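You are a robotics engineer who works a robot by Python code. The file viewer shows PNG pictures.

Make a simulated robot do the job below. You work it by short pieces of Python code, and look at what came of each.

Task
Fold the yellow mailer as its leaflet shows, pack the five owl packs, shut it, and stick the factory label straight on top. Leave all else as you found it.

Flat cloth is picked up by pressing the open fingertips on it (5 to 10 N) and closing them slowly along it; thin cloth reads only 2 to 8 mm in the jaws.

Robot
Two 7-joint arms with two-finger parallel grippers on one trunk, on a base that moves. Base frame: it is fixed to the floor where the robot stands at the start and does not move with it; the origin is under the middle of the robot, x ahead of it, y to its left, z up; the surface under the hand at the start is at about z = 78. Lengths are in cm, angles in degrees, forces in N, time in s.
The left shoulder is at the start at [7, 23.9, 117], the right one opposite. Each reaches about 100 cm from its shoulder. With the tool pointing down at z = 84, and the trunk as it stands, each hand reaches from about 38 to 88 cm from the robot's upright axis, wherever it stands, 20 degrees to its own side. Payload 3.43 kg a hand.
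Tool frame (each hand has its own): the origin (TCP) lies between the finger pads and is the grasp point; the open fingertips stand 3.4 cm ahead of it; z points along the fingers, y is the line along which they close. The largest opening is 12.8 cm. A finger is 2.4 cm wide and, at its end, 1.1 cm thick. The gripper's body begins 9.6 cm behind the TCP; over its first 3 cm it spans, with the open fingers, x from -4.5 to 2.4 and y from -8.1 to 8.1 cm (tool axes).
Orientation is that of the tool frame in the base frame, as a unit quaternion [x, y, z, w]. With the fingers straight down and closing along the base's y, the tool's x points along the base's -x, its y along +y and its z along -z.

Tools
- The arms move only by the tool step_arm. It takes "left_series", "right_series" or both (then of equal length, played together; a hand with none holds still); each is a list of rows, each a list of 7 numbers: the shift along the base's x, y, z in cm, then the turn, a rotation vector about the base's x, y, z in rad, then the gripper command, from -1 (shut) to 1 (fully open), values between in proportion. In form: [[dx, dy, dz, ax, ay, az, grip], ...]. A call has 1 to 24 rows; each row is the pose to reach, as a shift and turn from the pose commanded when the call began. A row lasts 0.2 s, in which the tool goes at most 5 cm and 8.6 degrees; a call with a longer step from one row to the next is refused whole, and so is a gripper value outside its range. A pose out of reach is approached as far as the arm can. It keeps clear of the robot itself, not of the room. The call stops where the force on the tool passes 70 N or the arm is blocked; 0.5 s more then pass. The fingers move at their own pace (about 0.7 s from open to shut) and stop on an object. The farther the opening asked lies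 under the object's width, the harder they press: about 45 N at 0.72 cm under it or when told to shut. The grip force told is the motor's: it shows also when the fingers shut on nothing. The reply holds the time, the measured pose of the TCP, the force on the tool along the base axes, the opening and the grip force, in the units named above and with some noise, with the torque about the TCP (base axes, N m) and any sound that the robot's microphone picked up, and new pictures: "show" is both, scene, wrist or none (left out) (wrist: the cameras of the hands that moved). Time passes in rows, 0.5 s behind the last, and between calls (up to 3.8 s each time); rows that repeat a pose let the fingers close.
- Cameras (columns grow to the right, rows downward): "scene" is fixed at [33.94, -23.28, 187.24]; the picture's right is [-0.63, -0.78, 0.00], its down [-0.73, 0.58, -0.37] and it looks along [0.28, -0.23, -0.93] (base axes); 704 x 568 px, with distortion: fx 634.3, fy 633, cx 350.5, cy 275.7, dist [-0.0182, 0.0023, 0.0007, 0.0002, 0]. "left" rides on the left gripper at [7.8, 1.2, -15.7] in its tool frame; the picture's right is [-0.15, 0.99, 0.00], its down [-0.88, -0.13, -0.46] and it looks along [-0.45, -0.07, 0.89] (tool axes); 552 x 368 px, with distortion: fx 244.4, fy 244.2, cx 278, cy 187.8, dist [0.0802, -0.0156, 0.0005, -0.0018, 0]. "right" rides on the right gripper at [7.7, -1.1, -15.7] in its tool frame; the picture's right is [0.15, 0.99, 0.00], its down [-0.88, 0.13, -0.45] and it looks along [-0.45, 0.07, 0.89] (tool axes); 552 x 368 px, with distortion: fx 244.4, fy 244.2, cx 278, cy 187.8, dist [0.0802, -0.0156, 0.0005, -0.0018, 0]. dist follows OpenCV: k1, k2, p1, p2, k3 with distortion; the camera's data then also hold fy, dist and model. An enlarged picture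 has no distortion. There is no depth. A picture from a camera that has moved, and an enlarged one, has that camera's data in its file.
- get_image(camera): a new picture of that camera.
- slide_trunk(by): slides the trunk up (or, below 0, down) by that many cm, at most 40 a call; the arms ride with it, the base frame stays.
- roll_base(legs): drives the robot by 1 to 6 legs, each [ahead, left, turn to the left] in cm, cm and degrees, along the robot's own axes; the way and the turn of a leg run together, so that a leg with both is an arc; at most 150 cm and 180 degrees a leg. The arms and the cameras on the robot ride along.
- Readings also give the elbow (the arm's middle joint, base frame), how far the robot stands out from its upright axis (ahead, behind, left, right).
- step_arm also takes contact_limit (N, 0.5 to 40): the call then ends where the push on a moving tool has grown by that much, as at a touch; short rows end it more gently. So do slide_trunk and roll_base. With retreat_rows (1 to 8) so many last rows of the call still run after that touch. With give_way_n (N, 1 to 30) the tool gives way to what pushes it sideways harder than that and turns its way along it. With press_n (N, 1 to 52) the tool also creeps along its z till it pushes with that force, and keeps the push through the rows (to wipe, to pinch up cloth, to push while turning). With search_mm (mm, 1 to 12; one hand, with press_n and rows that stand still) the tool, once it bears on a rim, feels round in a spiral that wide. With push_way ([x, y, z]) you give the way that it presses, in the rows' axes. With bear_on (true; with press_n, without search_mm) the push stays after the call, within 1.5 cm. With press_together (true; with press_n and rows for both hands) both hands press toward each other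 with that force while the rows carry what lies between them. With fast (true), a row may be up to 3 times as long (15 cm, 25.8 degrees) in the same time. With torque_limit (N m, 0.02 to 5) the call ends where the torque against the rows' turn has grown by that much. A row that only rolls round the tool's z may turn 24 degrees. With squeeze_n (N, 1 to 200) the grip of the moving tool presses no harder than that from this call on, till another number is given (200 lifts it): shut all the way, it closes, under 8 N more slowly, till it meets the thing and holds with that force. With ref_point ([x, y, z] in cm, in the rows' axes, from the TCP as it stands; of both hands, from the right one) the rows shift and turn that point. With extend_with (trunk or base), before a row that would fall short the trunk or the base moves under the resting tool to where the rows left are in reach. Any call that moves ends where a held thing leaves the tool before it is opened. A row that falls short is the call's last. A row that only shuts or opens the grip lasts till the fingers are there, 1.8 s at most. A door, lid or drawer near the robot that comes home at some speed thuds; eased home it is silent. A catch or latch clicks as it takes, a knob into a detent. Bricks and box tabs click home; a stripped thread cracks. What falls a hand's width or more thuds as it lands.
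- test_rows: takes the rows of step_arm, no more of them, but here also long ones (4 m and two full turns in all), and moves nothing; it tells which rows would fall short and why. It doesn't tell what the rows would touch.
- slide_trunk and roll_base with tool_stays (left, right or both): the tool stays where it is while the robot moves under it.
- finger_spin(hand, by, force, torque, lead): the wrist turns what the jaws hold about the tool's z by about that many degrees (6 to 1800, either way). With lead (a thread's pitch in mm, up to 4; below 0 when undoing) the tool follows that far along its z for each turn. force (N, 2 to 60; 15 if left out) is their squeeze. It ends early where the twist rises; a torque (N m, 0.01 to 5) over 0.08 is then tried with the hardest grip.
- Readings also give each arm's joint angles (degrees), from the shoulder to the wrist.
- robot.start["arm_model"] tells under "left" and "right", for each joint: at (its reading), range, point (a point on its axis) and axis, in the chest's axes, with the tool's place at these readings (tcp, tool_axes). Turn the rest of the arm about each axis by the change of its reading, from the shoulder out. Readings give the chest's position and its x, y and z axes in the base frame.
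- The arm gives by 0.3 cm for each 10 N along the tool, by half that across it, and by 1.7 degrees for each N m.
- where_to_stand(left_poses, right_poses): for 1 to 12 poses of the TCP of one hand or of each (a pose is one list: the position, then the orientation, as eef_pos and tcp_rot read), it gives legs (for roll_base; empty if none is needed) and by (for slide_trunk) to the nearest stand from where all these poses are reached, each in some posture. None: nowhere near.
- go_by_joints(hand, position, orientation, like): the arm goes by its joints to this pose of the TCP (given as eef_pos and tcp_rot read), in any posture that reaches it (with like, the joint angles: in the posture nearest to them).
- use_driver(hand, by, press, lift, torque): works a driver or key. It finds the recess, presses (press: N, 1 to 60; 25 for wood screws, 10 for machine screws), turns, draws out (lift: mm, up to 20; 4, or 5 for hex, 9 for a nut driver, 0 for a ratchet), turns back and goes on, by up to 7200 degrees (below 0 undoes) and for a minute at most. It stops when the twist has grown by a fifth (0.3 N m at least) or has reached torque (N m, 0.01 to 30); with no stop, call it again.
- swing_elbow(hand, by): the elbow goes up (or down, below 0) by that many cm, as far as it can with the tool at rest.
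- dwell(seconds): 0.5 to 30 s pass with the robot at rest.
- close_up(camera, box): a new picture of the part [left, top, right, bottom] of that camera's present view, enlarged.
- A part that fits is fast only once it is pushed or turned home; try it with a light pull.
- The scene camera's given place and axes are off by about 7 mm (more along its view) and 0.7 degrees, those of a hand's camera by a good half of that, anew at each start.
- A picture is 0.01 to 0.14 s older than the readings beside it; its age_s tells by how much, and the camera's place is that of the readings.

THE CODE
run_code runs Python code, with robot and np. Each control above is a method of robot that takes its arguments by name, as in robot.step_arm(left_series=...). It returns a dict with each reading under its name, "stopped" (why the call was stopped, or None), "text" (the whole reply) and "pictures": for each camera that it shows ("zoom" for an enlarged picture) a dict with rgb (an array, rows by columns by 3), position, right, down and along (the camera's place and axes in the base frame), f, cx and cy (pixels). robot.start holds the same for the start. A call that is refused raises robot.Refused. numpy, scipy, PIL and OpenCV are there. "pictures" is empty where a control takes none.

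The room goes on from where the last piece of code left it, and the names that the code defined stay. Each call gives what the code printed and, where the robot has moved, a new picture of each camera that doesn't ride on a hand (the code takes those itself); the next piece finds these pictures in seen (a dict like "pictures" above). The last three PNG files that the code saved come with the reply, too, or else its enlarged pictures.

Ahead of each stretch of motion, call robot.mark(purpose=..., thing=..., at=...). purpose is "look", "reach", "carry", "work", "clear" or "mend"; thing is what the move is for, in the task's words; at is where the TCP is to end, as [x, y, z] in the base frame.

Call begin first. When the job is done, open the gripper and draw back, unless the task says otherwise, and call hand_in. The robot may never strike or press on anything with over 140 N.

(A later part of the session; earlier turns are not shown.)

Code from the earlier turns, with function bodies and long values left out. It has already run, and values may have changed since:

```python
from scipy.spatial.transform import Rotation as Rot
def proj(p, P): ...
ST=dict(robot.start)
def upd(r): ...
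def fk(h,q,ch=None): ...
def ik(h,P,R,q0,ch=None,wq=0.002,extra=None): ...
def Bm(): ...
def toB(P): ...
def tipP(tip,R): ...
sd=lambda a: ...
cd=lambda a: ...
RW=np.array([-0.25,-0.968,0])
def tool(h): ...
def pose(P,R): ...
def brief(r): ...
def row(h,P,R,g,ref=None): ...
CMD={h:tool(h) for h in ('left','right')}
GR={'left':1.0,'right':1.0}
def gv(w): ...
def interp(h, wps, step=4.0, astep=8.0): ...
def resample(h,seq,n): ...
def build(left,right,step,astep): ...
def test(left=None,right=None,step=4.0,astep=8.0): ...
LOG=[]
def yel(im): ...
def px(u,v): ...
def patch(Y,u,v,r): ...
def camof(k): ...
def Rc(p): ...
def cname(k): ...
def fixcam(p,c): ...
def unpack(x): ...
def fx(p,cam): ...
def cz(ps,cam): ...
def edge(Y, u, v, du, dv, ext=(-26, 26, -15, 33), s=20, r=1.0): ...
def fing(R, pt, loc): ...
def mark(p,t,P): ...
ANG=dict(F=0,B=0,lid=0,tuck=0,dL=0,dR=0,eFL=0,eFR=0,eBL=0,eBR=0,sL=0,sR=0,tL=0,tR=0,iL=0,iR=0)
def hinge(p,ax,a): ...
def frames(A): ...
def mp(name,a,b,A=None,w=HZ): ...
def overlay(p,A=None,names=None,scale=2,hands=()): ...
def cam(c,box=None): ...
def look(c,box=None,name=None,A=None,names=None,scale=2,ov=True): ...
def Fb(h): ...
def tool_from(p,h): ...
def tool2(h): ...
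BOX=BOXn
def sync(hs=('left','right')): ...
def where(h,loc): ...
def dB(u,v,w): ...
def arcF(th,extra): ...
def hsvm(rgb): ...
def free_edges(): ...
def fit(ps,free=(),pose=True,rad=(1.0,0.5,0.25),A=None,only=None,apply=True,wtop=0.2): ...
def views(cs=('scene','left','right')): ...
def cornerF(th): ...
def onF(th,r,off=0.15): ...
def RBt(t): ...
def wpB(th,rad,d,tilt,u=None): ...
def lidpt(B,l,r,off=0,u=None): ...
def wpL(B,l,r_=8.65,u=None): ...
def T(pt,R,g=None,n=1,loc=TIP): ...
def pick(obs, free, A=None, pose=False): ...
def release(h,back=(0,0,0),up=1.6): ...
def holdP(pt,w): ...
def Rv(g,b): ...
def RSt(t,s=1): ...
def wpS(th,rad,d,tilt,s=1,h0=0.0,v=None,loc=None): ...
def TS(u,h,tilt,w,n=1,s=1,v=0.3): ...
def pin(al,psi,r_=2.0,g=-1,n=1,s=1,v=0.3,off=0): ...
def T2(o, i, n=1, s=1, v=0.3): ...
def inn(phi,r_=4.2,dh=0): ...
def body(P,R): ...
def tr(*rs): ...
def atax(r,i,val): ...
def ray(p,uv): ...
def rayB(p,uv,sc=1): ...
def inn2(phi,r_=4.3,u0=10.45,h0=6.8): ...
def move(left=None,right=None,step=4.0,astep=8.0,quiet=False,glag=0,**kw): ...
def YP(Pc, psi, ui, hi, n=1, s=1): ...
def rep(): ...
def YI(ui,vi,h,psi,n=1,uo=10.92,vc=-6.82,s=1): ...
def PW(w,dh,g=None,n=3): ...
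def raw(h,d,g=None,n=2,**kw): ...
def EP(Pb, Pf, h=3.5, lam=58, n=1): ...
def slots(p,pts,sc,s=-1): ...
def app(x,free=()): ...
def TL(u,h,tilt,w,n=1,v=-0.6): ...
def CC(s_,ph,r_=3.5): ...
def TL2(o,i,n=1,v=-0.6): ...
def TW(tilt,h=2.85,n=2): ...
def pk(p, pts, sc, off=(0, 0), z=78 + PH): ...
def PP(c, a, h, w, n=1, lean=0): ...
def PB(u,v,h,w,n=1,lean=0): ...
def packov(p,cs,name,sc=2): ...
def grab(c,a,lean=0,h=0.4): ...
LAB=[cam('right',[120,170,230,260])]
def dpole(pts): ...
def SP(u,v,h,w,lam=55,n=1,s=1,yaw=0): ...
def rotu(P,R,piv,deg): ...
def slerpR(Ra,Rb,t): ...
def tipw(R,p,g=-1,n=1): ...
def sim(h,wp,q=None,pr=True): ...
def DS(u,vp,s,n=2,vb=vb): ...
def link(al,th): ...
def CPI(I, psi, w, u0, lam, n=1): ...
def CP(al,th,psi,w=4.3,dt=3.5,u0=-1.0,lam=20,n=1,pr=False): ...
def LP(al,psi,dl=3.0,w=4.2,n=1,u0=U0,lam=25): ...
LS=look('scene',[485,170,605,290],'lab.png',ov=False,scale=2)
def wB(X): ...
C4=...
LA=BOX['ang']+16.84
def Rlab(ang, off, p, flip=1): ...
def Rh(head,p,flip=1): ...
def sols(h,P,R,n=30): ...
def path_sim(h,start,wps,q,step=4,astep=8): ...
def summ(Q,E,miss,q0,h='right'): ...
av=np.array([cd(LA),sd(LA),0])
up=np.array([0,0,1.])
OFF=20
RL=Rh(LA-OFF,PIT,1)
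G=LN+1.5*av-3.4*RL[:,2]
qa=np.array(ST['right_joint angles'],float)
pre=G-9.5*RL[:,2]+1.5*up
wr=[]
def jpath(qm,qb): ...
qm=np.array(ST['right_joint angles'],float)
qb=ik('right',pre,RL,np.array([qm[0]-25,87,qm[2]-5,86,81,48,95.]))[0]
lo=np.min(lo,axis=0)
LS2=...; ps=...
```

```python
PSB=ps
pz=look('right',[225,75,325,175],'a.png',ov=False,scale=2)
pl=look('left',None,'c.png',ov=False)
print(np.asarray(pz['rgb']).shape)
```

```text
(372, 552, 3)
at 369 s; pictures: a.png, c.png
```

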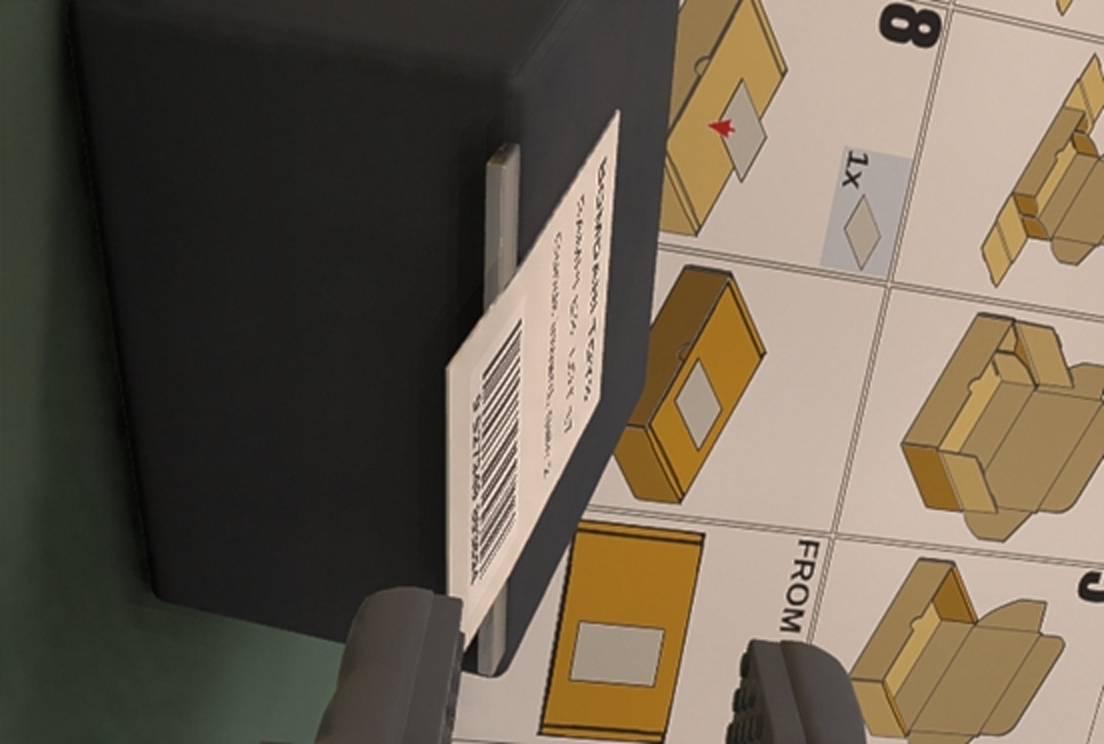

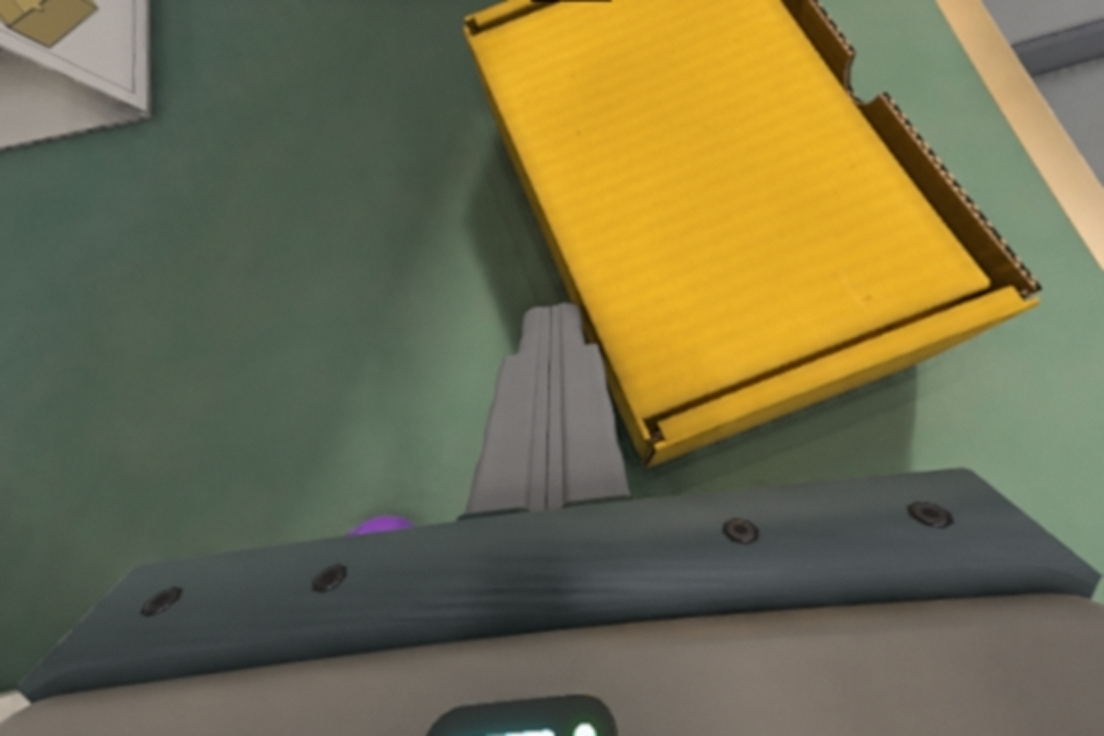

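```python
for k,a,b in [('NL',(974,869),(447,367)),('FL',(571,587),(619,109)),('FR',(744,371),(597,406)),('lipL',(807,866),(501,163))]:
    print(k,tr(rayB(LS,a,2),rayB(pz,b,2)),C4[k])
print('NL 3 rays',tr(rayB(LS,(974,869),2),rayB(pz,(447,367),2),rayB(LAB[0],(692,138),2)))
print('NL hand only',tr(rayB(pz,(447,367),2),rayB(LAB[0],(692,138),2)))
# fingertip check in the scene picture
P,R=tool2('right')
for loc in [(1.2,2.57,3.4),(-1.2,2.57,3.4),(1.2,-1.52,3.4),(-1.2,-1.52,3.4)]: print(loc,proj(LS2,P+R@np.array(loc)).round(0),proj(pz,P+R@np.array(loc)).round(0)*2)
ANG['lid']=92.3; ANG['tuck']=85
obs=[(PSB,'F',-10.53,-12.97,(508,982)),(PSB,'F',10.53,-12.97,(1193,546)),(pl,'F',-10.53,-12.97,(1036,291)),
(PSB,'lid',-9.75,25.9,(516,928)),(PSB,'lid',9.75,25.9,(1142,524)),(pl,'lid',-9.75,25.9,(986,286)),
(PSB,'lid',-9.75,12.95,(259,514)),(PSB,'lid',9.75,12.95,(874,132)),(PSB,'sL',-17.2,6.65,(222,537)),(PSB,'sR',17.2,6.65,(912,116)),(PSB,'sR',17.2,-6.65,(1197,523)),(PSB,'sL',-17.2,-6.65,(494,985)),(pl,'sL',-17.2,-6.65,(1037,303))]
free=['F','B','lid']; x=pick(obs,free,pose=True)
```

```text
NL (array([42.03, -5.69,  7.42]), [0.15, 0.15]) [41.6  -5.75  7.89]
FL (array([39.37,  2.88,  7.56]), [0.15, 0.15]) [39.02  2.79  7.9 ]
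FR (array([45.12,  4.64,  7.55]), [0.19, 0.19]) [44.7   4.56  7.9 ]
lipL (array([39.46, -3.94,  7.41]), [0.14, 0.14]) [39.05 -4.03  7.89]
NL 3 rays (array([42.08, -5.57,  7.43]), [0.22, 0.12, 0.15])
NL hand only (array([42.22, -5.39,  7.39]), [0.03, 0.03])
(1.2, 2.57, 3.4) [529. 366.] [848. 640.]
(-1.2, 2.57, 3.4) [570. 342.] [804. 834.]
(1.2, -1.52, 3.4) [510. 415.] [476. 588.]
(-1.2, -1.52, 3.4) [550. 391.] [452. 788.]
pick [-0.   -0.07 -0.56] {'F': np.float64(87.2), 'B': np.float64(87.2), 'lid': np.float64(94.7)} res 0.21
at 369 s; pictures: none, as the robot has not moved
```

```python
NLw=wB((42.22,-5.39,7.40)); lw=np.array([-sd(LA),cd(LA),0]); LN=NLw-lw*5.93/2
lipw=wB((39.6,-3.68,7.4))
app(x,free)
PIT=13; RL=Rlab(LA,OFF,PIT,1); G=LN+1.4*av-0.05*up-3.4*RL[:,2]
print('body',body(G,RL)[:,2].round(1),'lead corner to lip',[(round((lipw-(G+RL@np.array([a,0,3.4])))@av,2)) for a in(1.2,-1.2)])
wr=[(G-3.5*av+0.2*up,RL,gv(2.4),2),(G,RL,gv(2.4),3)]
sim('right',wr)
if test(right=wr):
    mark('reach','factory label',G)
    r=move(right=wr)
    pz=look('right',[235,100,335,200],'a.png',ov=False,scale=2); LS2=look('scene',[505,185,625,305],'lab.png',ov=False,scale=1)
```

```text
body [ 2.6  3.2 18.3 19.   2.   2.7 17.8 18.4] lead corner to lip [np.float64(0.6), np.float64(1.4)]
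[ 32.  84. -96.  81.  81.  51.  95.] [ -0.5 -71.1 123.7] 69.0 
[ 33.  79. -95.  73.  80.  51.  96.] [  1.9 -70.8 120.5] 68.1 
[ 34.  78. -95.  73.  80.  50.  95.] [  2.4 -70.8 120.2] 68.0 
[ 35.  77. -95.  73.  80.  48.  95.] [  2.8 -70.8 119.9] 67.8 
[ 35.  76. -94.  73.  80.  47.  94.] [  3.3 -70.7 119.5] 67.6 
test(5 rows): every row is in reach
t=370.5 stop=None
 l tipB [-4.84  8.64  5.05] zB [ 0.68 -0.17 -0.71] xB [ 0.69 -0.18  0.7 ] F [ 0.2 -0.5 -0.1] w 0.04 g 0 q [ 61  11 -84  70  97 -47 128] elb r-26 z110
 r tipB [44.82 -2.72  7.33] zB [ 0.05  0.98 -0.21] xB [-1.    0.04 -0.07] F [-0.3  0.3 -0.7] w 2.42 g 0 q [ 34  77 -92  74  80  47  94] elb r68 z120
 extra {"right joints allow a turn about the tool's z of": [70.0, -260.0], 'stops so far': '1, the hardest at 115 N'}
at 371 s; pictures: scene, a.png, lab.png
```

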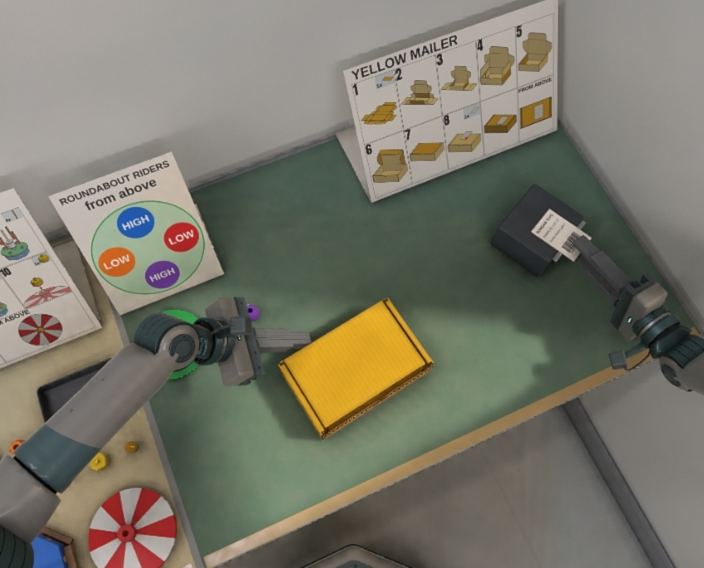

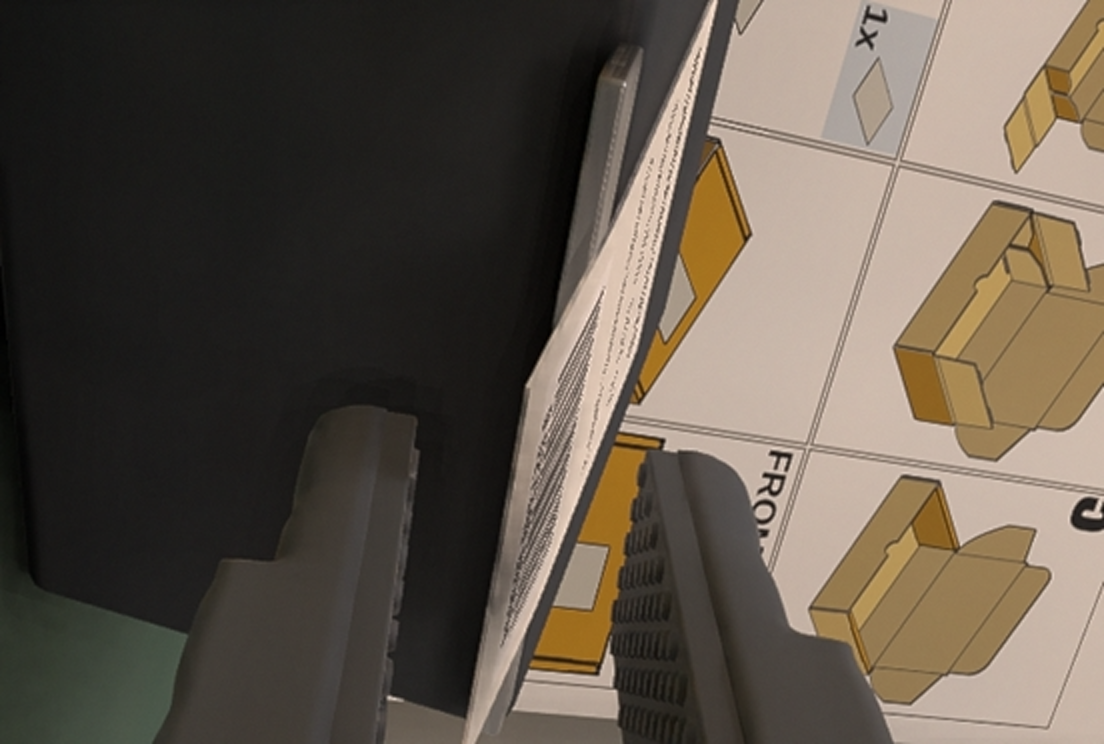

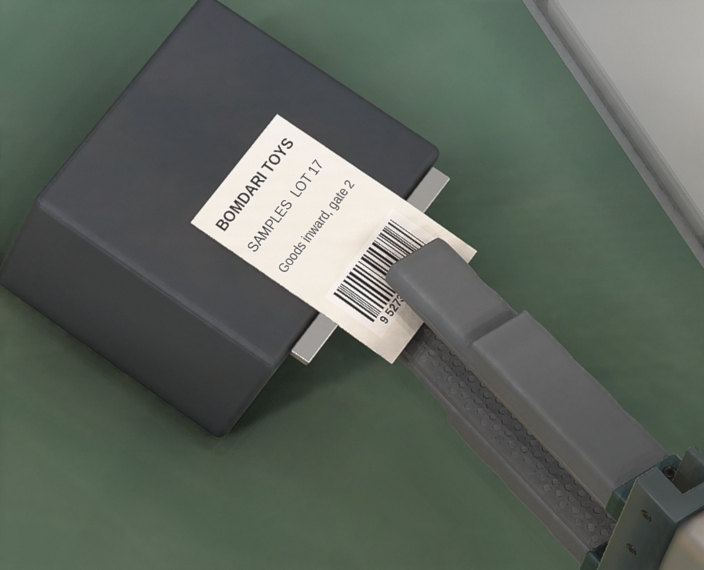

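```python
mark('reach','factory label',G)
r=move(right=[(G,RL,-1,1)],squeeze_n=15)
pz=look('right',[225,70,345,190],'a.png',ov=False,scale=2)
G1=G-2.0*av+2.5*up
mark('carry','factory label',G1)
r=move(right=[(G1,RL,-1,3)],contact_limit=10)
pz2=look('right',[225,70,345,190],'b.png',ov=False,scale=2); LS2=look('scene',[505,185,625,305],'lab.png',ov=False,scale=2)
```

```text
t=372.1 stop=None
 l tipB [-4.93  8.61  5.07] zB [ 0.68 -0.17 -0.72] xB [ 0.69 -0.18  0.7 ] F [0.6 0.2 0.5] w 0.04 g 0 q [ 61  11 -84  70  97 -47 128] elb r-26 z110
 r tipB [44.55 -2.65  7.92] zB [ 0.05  0.98 -0.19] xB [-1.    0.04 -0.07] F [-2.3 -1.9  9.7] w 0.00 g 45 q [ 34  77 -92  74  80  48  94] elb r68 z119
 extra {'left_mean force': [-0.06, -0.36, 0.06], 'right_mean force': [-0.17, 0.6, 1.74], "right joints allow a turn about the tool's z of": [70.0, -260.0], 'stops so far': '1, the hardest at 115 N'}
t=373.9 stop=None
 l tipB [-4.85  8.64  5.04] zB [ 0.68 -0.17 -0.72] xB [ 0.69 -0.18  0.7 ] F [-0.   0.3 -0.4] w 0.04 g 0 q [ 61  11 -84  70  97 -47 128] elb r-26 z110
 r tipB [45.26 -4.64  9.79] zB [ 0.05  0.98 -0.21] xB [-1.    0.04 -0.07] F [-0.1  0.6 -0.4] w 0.01 g 45 q [ 33  82 -92  79  80  47  94] elb r69 z122
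 extra {"right joints allow a turn about the tool's z of": [70.0, -260.0], 'stops so far': '1, the hardest at 115 N'}
at 374 s; pictures: scene, a.png, b.png, lab.png
```

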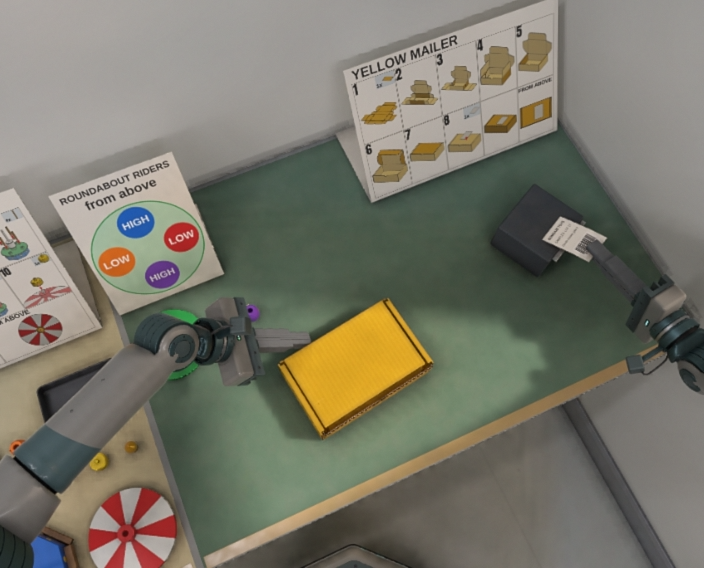

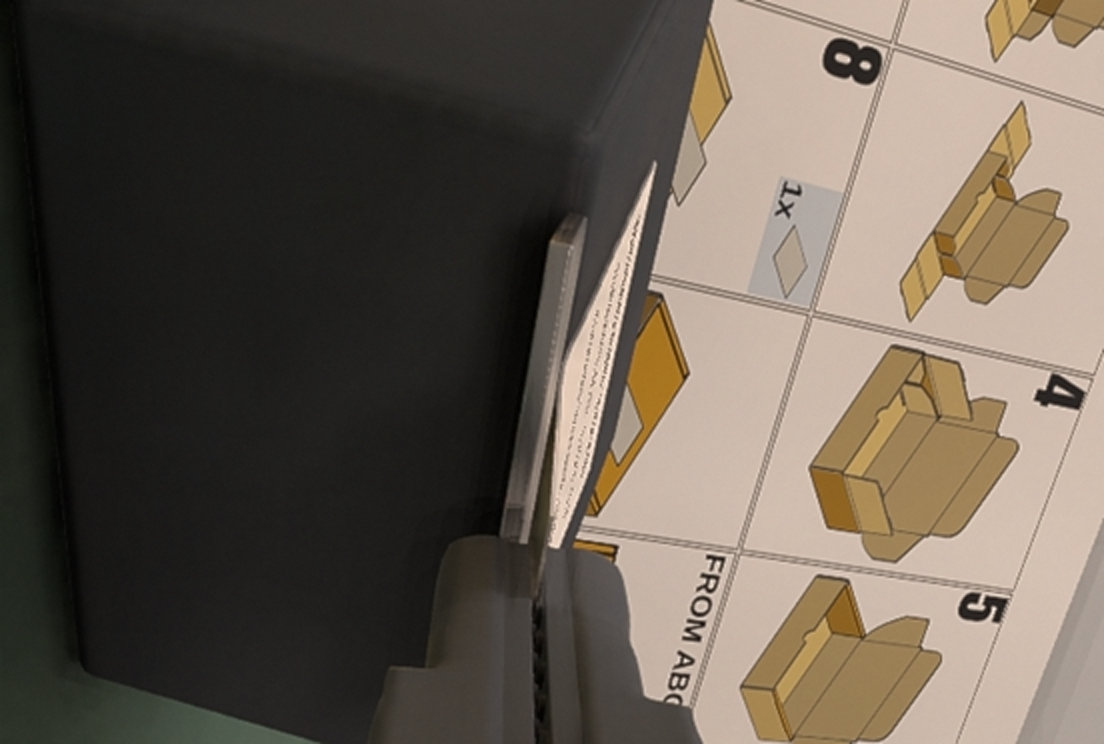

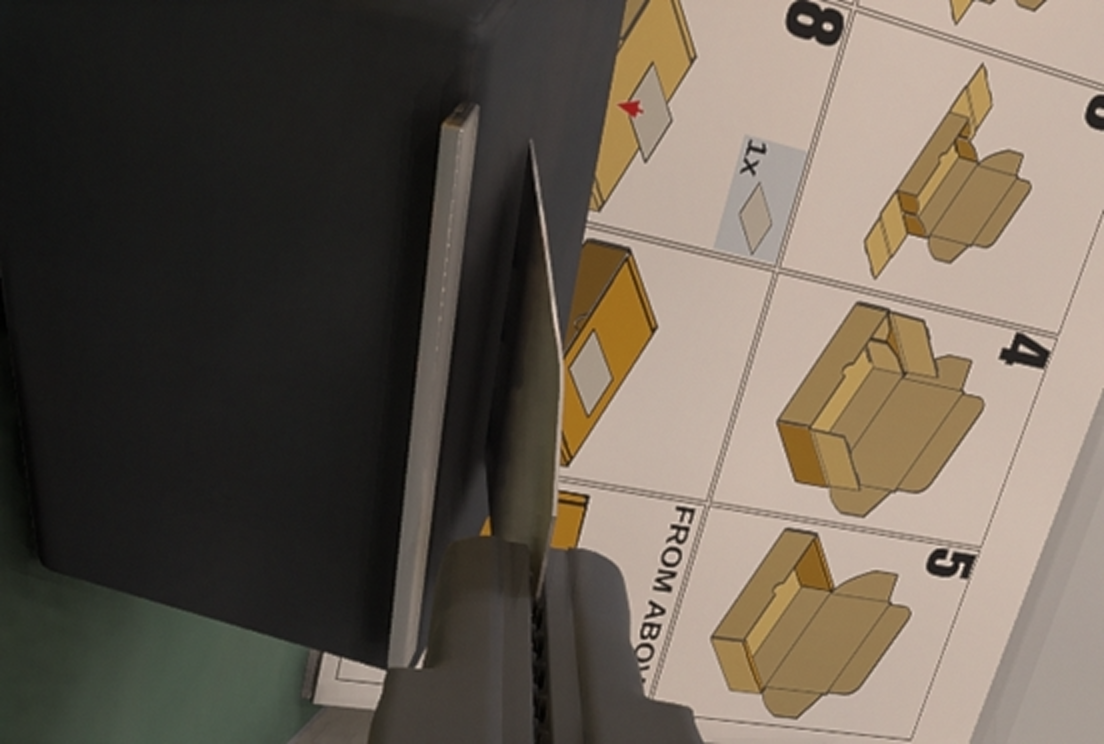

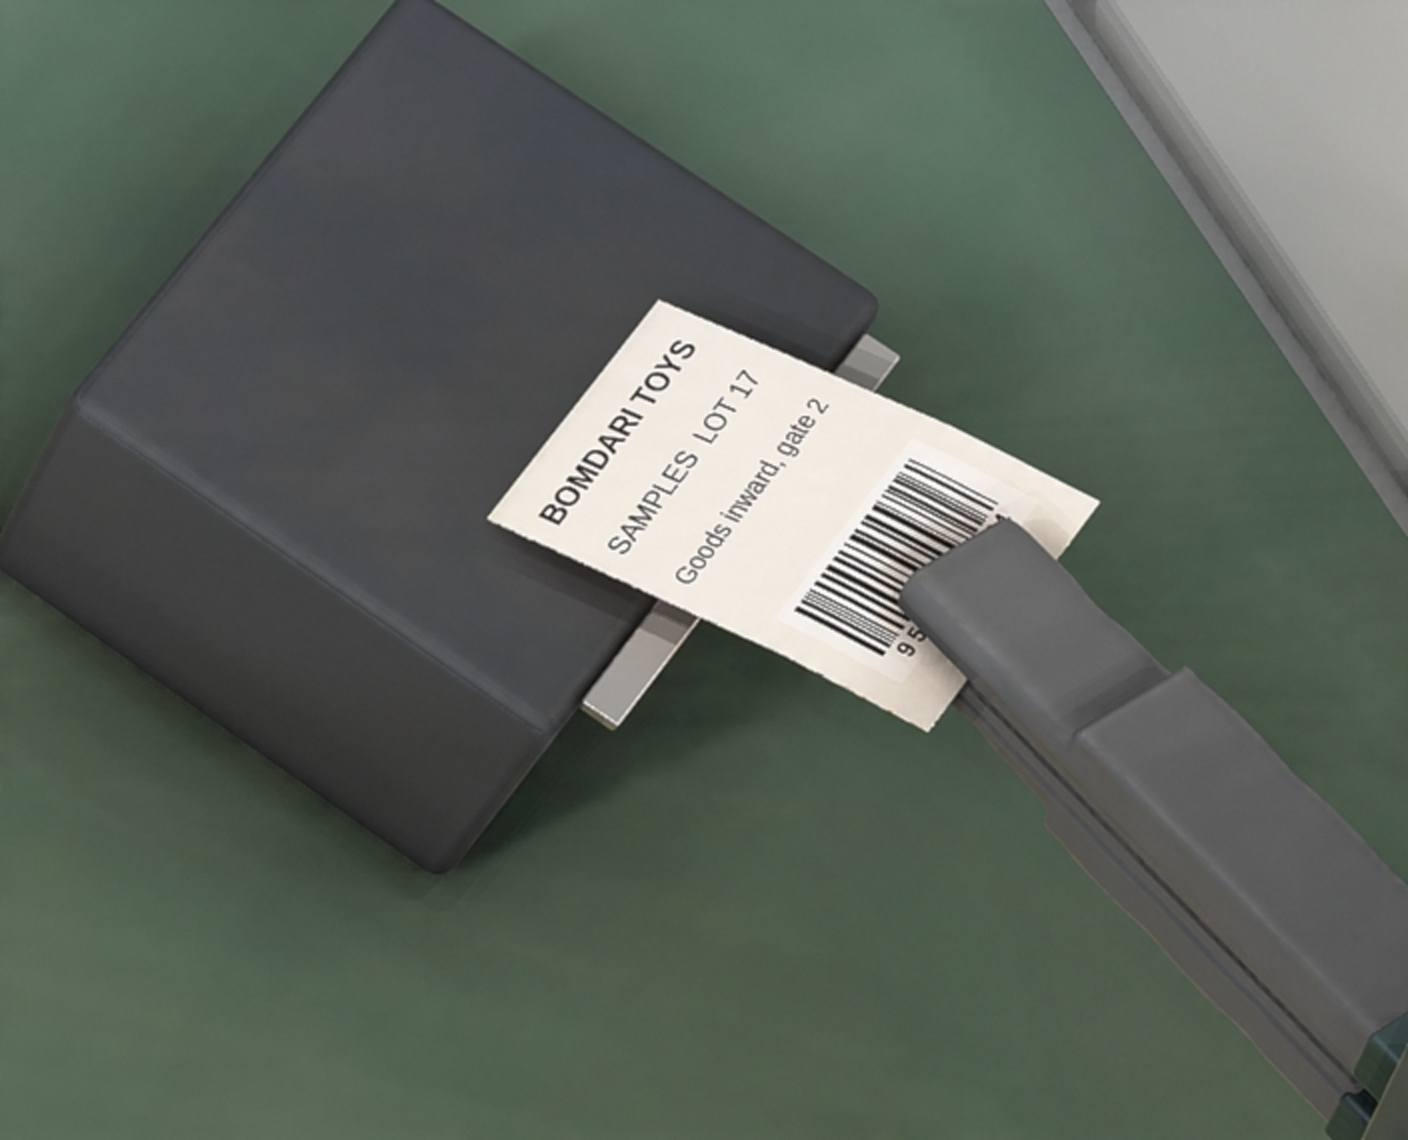

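```python
def RP(u,v,h,yaw=0,p=PIT,g=-1,n=1): return tipw(Rlab(BOX['ang']+yaw,OFF,p,1),(u,v,h),g,n)
Rm=slerpR(RL,RP(0,0,0)[1],0.15)
wr=[tipw(Rm,(39,-5.2,11.8),-1,2),RP(14,-3.2,11.5),RP(5,-2.7,11.0,n=3),RP(1.9,-2.6,10.2,n=2)]
Pl,Rl=CMD['left']; gl=GR['left']
wl=[(Pl+Bm()@np.array([-0.3,1.0,0.8]),Rl,gl,3),SP(5.0,9.0,9.5,0,45,4,-1,15),SP(2.5,4.6,10.6,0,45,7,-1,10)]
sim('right',wr); print(); sim('left',wl)
if test(left=wl,right=wr):
    mark('carry','factory label',wr[-1][0])
    r=move(left=wl,right=wr)
    q=np.array(ST['left_joint angles'],float); print(ST['left_elbow'],dpole(fk('left',q)[2]))
    ps=look('scene',[265,285,445,455],'b.png',scale=2,ov=False); pl=look('left',None,'c.png',ov=False); pz=look('right',[215,60,355,200],'a.png',ov=False,scale=2)
```

```text
[ 33.  83. -91.  87.  88.  46.  84.] [  0.2 -71.3 123.3] 69.0 
[ 33.  85. -91.  95.  96.  47.  74.] [ -0.5 -71.3 124.3] 69.2 
[ 32.  84. -91. 102. 105.  49.  62.] [ -0.2 -71.3 123.8] 69.1 
[ 32.  82. -91. 108. 113.  53.  52.] [  0.4 -71.2 122.8] 68.9 
[ 32.  80. -92. 113. 120.  58.  43.] [  1.4 -71.1 121.3] 68.5 
[ 32.  77. -92. 118. 125.  64.  36.] [  2.7 -70.7 119.3] 67.8 
[ 31.  73. -92. 121. 129.  70.  29.] [  4.3 -70.1 116.8] 66.8 
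[ 31.  68. -91. 124. 132.  77.  23.] [  6.2 -69.2 114. ] 65.4 
[ 30.  63. -91. 126. 133.  84.  18.] [  8.4 -67.7 110.9] 63.4 
[ 30.  59. -91. 127. 133.  87.  14.] [  9.9 -66.4 108.7] 61.8 
[ 30.  55. -91. 127. 133.  90.  11.] [ 11.4 -64.9 106.5] 60.0 
[ 29.  50. -91. 127. 132.  94.   8.] [ 12.9 -63.1 104.4] 57.9 
[ 29.  48. -91. 127. 132.  95.   7.] [ 13.6 -62.1 103.2] 56.7 
[ 29.  46. -92. 126. 131.  96.   6.] [ 14.3 -60.9 102.1] 55.4 

[ 60.  10. -83.  68.  98. -48. 126.] [ 56.7  11.3 109.6] 15.6 
[ 61.  10. -83.  67.  99. -48. 125.] [ 56.8  11.3 109.8] 15.7 
[ 61.  10. -83.  67.  99. -48. 125.] [ 56.9  11.2 109.9] 15.8 
[ 62.  11. -83.  69.  99. -49. 126.] [ 57.2  11.5 110.4] 16.1 
[ 62.  11. -83.  70.  99. -49. 127.] [ 57.5  11.8 110.9] 16.3 
[ 63.  12. -83.  71.  98. -49. 129.] [ 57.8  12.1 111.4] 16.7 
[ 64.  12. -83.  73.  98. -49. 130.] [ 58.1  12.3 111.9] 17.0 
[ 64.  12. -84.  74.  97. -48. 133.] [ 58.1  12.5 111.9] 17.0 
[ 64.  12. -84.  76.  95. -47. 135.] [ 58.1  12.5 112. ] 17.0 
[ 64.  13. -85.  78.  94. -46. 138.] [ 58.2  12.6 112.1] 17.1 
[ 64.  13. -86.  79.  92. -45. 141.] [ 58.2  12.6 112.2] 17.1 
[ 64.  13. -86.  81.  90. -44. 144.] [ 58.3  12.7 112.2] 17.2 
[ 65.  13. -87.  82.  88. -44. 148.] [ 58.3  12.6 112.3] 17.2 
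[ 65.  13. -87.  84.  86. -43. 151.] [ 58.3  12.6 112.3] 17.3 
test(14 rows): every row is in reach
t=377.4 stop=None
 l tipB [-2.84  4.52 10.58] zB [ 0.69 -0.13 -0.71] xB [ 0.7  -0.13  0.7 ] F [-0.2  0.2  0.2] w 0.04 g 0 q [ 65  13 -88  85  85 -44 152] elb r-28 z112
 r tipB [ 1.83 -2.55 10.16] zB [ 0.34  0.91 -0.21] xB [-0.94  0.34 -0.07] F [-0.6  0.2  0.3] w 0.01 g 45 q [ 29  46 -93 127 131  97   6] elb r55 z102
 extra {"left joints allow a turn about the tool's z of": [320.0, -20.0], "right joints allow a turn about the tool's z of": [240.0, -200.0], 'stops so far': '1, the hardest at 115 N'}
[58.63, 13.3, 112.49] 17.13084046828219
at 377 s; pictures: scene, b.png, c.png, a.png
```

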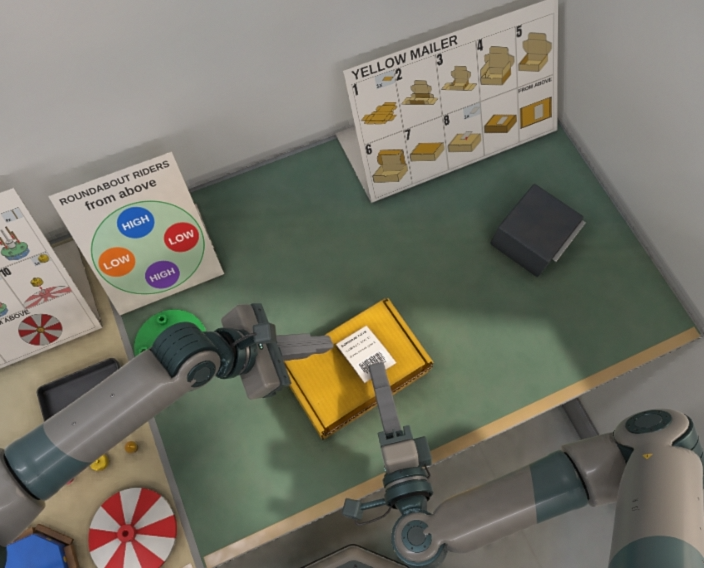

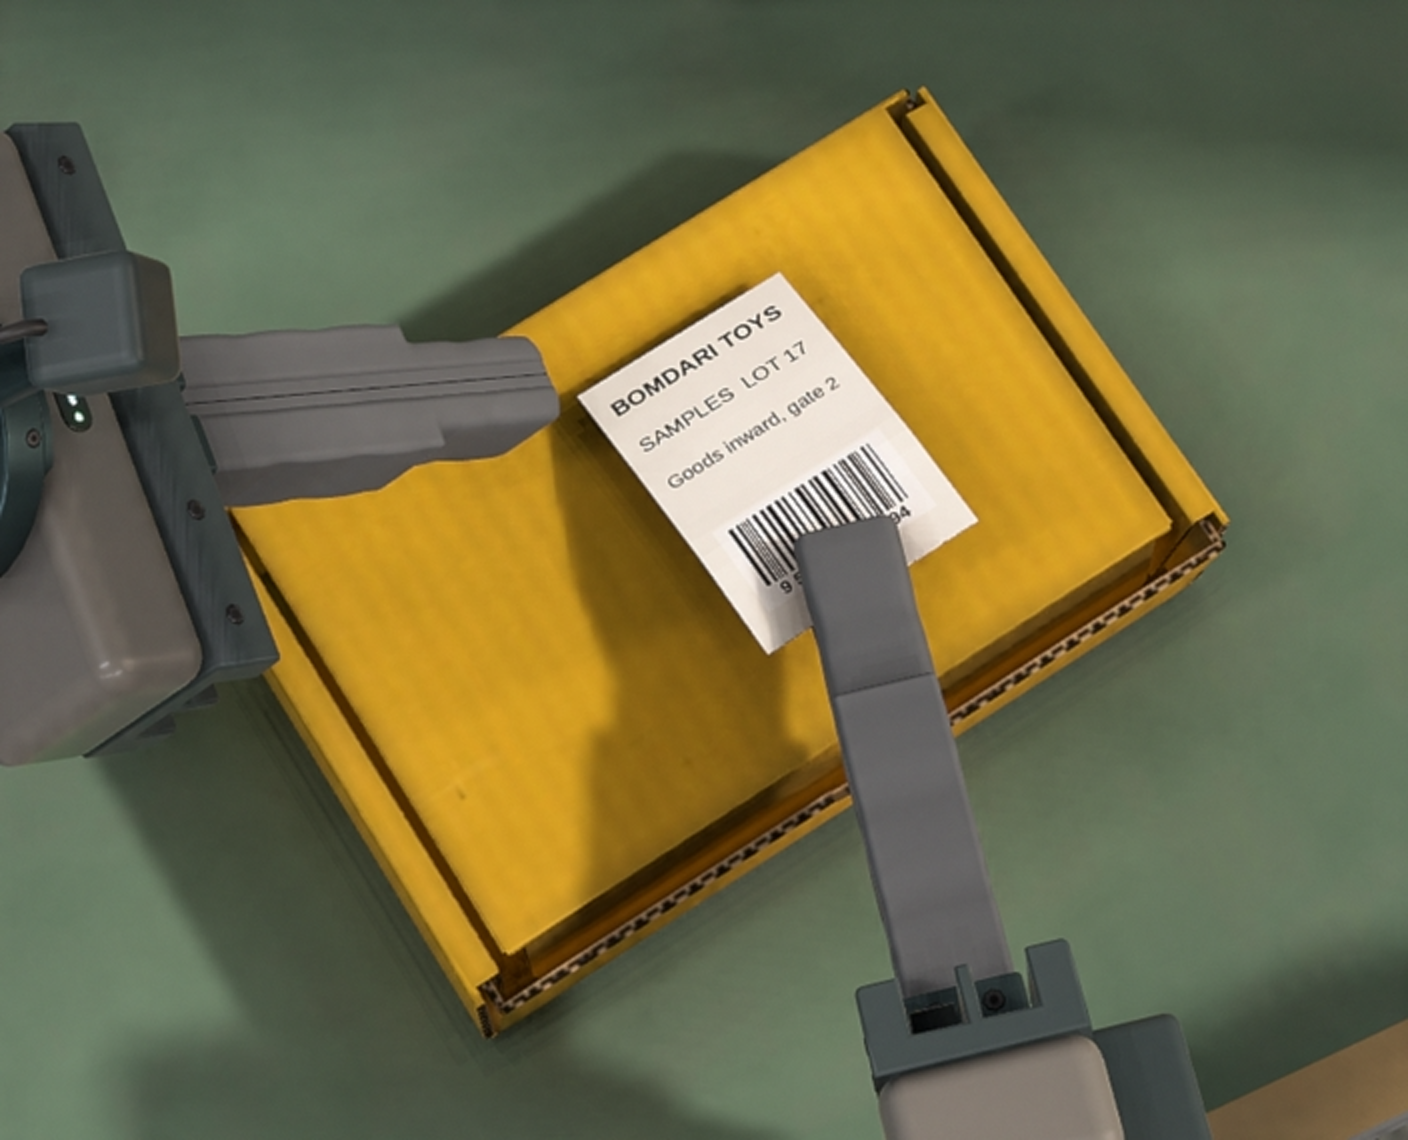

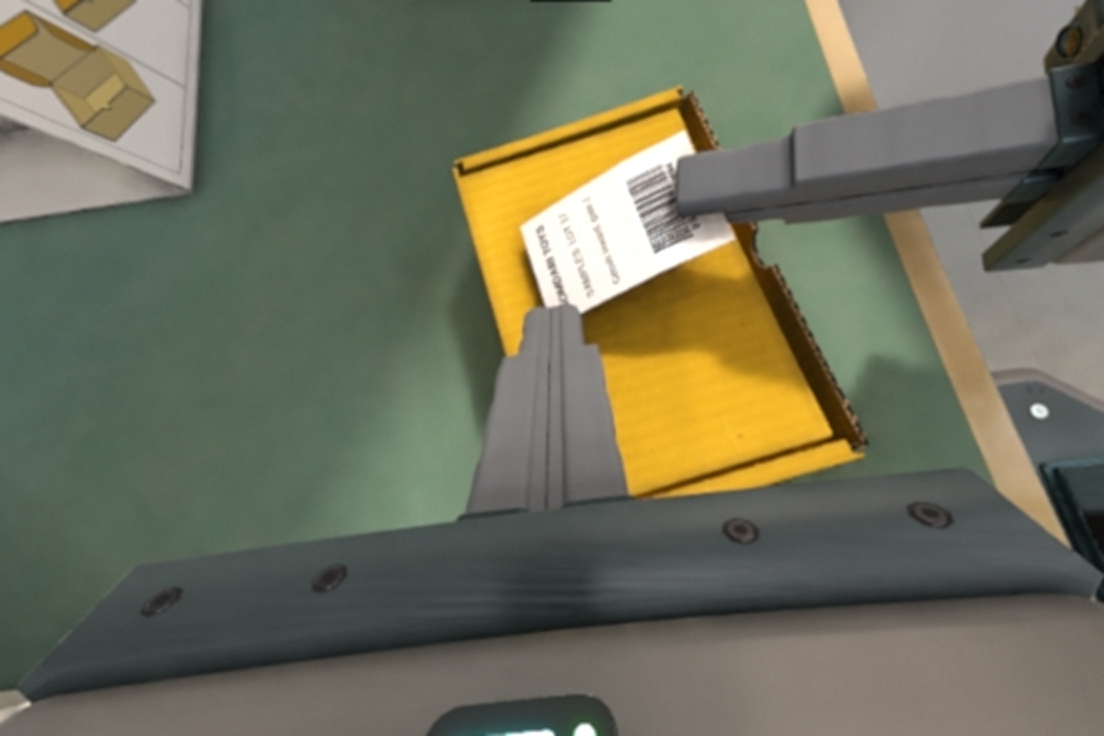

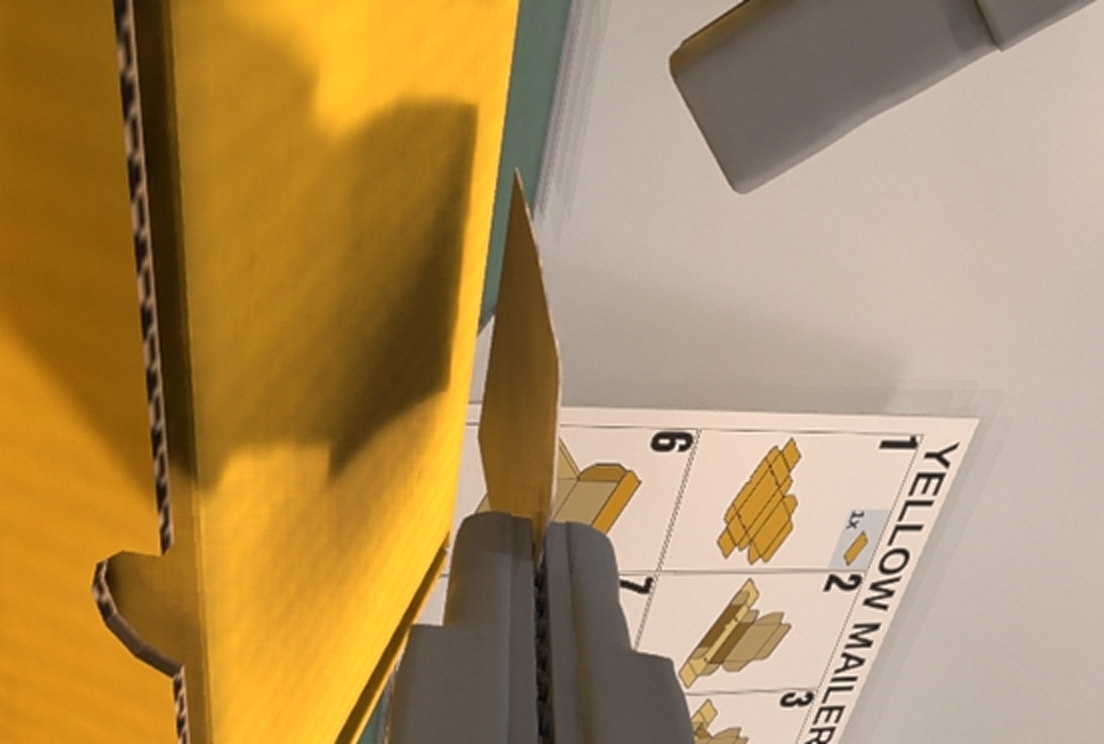

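```python
X={}
for k,rs in dict(FL=[rayB(ps,(578,398),2),rayB(pz,(518,168),2)],FR=[rayB(ps,(780,273),2),rayB(pz,(479,440),2),rayB(pl,(520,227),2)],NL=[rayB(ps,(768,654),2),rayB(pl,(735,239),2)],NR=[rayB(ps,(978,520),2),rayB(pl,(686,130),2)]).items():
    X[k],e=tr(*rs); print(k,X[k],e)
hf=(X['FL'][2]+X['FR'][2])/2; hn=(X['NL'][2]+X['NR'][2])/2
S={k:atax(rayB(ps,uv,2),2,h_) for k,uv,h_ in [('FL',(578,398),hf),('FR',(780,273),hf),('NL',(768,654),hn),('NR',(978,520),hn),('lFL',(507,952),6.2),('lFR',(1171,526),6.2),('lBR',(886,108),6.55),('wBR',(924,89),6.45),('wFR',(1229,520),6.45)]}
print(S)
an=lambda a,b:round(float(np.degrees(np.arctan2(S[b][1]-S[a][1],S[b][0]-S[a][0]))),2)
print('far',an('FL','FR'),'near',an('NL','NR'),'sides',an('NL','FL')-90,an('NR','FR')-90,'lid front',an('lFL','lFR'),'lid side',an('lFR','lBR')-90,an('wFR','wBR')-90)
print(where('left',(-1.2,1.07,3.4)),where('left',(-1.2,-1.07,3.4)))
```

```text
FL [-1.14  4.35  7.4 ] [0.01, 0.01]
FR [4.95 4.52 7.34] [0.14, 0.01, 0.14]
NL [-0.96 -4.01 10.24] [0.08, 0.08]
NR [ 4.99 -3.99 10.39] [0.09, 0.09]
{'FL': array([-1.12,  4.35,  7.37]), 'FR': array([4.88, 4.38, 7.37]), 'NL': array([-1.04, -4.06, 10.31]), 'NR': array([ 4.94, -4.04, 10.31]), 'lFL': array([-9.63, -6.04,  6.2 ]), 'lFR': array([ 9.72, -6.03,  6.2 ]), 'lBR': array([9.75, 6.84, 6.55]), 'wBR': array([10.89,  6.78,  6.45]), 'wFR': array([10.96, -6.71,  6.45])}
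far 0.29 near 0.19 sides 0.5499999999999972 0.4099999999999966 lid front 0.03 lid side -0.12999999999999545 0.29999999999999716
[-3.686  3.668  9.824] [-3.311  5.775  9.822]
at 377 s; pictures: none, as the robot has not moved
```

```python
Pl,Rl=CMD['left']; B_=Bm()
wr=[RP(1.9,-2.35,9.3,-0.3,n=2),RP(1.9,-2.65,8.2,-0.3,n=2)]
wl=[(Pl+B_@np.array([3.0,-0.9,-0.7]),Rl,gl,2),(Pl+B_@np.array([5.3,-1.5,-2.0]),Rl,gl,2)]
mark('carry','factory label',wr[-1][0])
r=move(left=wl,right=wr)
pz=look('right',[215,60,355,200],'a.png',ov=False,scale=2)
Pd=wl[-1][0]-2.2*up
mark('work','factory label: press it on',Pd)
r=move(left=[(Pd,Rl,gl,8)],contact_limit=5)
print(where('left',(-1.2,1.07,3.4)),where('left',(-1.2,-1.07,3.4)))
ps=look('scene',[265,285,445,455],'b.png',scale=2,ov=False); pz=look('right',[215,60,355,200],'c.png',ov=False,scale=2)
```

```text
t=378.6 stop=None
 l tipB [2.49 2.92 8.72] zB [ 0.69 -0.12 -0.71] xB [ 0.7  -0.13  0.7 ] F [-0.4 -0.4 -0.8] w 0.04 g 0 q [ 64   6 -89  79  83 -42 153] elb r-22 z112
 r tipB [ 1.84 -2.63  8.27] zB [ 0.35  0.91 -0.21] xB [-0.94  0.34 -0.08] F [-0.3  0.6  0.7] w 0.01 g 45 q [ 28  45 -93 124 130  96   8] elb r55 z102
 extra {"left joints allow a turn about the tool's z of": [320.0, -20.0], "right joints allow a turn about the tool's z of": [240.0, -200.0], 'stops so far': '1, the hardest at 115 N'}
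t=380.5 stop=stopped in row 7 (left hand): the force on the tool changed by as much as was asked; the commanded pose now lies on the row's line, as far along as the tool got
 l tipB [2.48 3.   7.46] zB [ 0.69 -0.13 -0.71] xB [ 0.7  -0.13  0.7 ] F [-0.8  0.2  1.6] w 0.04 g 0 q [ 63   6 -89  77  83 -41 152] elb r-22 z111
 r tipB [ 1.85 -2.63  8.24] zB [ 0.35  0.91 -0.21] xB [-0.94  0.34 -0.07] F [ 0.3 -0.4  0.5] w 0.01 g 45 q [ 28  45 -93 124 130  96   8] elb r55 z101
 extra {"left joints allow a turn about the tool's z of": [320.0, -20.0], 'stops so far': '1, the hardest at 115 N', 'stopped in row 7 (left hand)': "the force on the tool changed by as much as was asked; the commanded pose now lies on the row's line, as far along as the tool got"}
[1.562 2.224 6.55 ] [1.941 4.33  6.55 ]
at 380 s; pictures: scene, a.png, b.png, c.png
```

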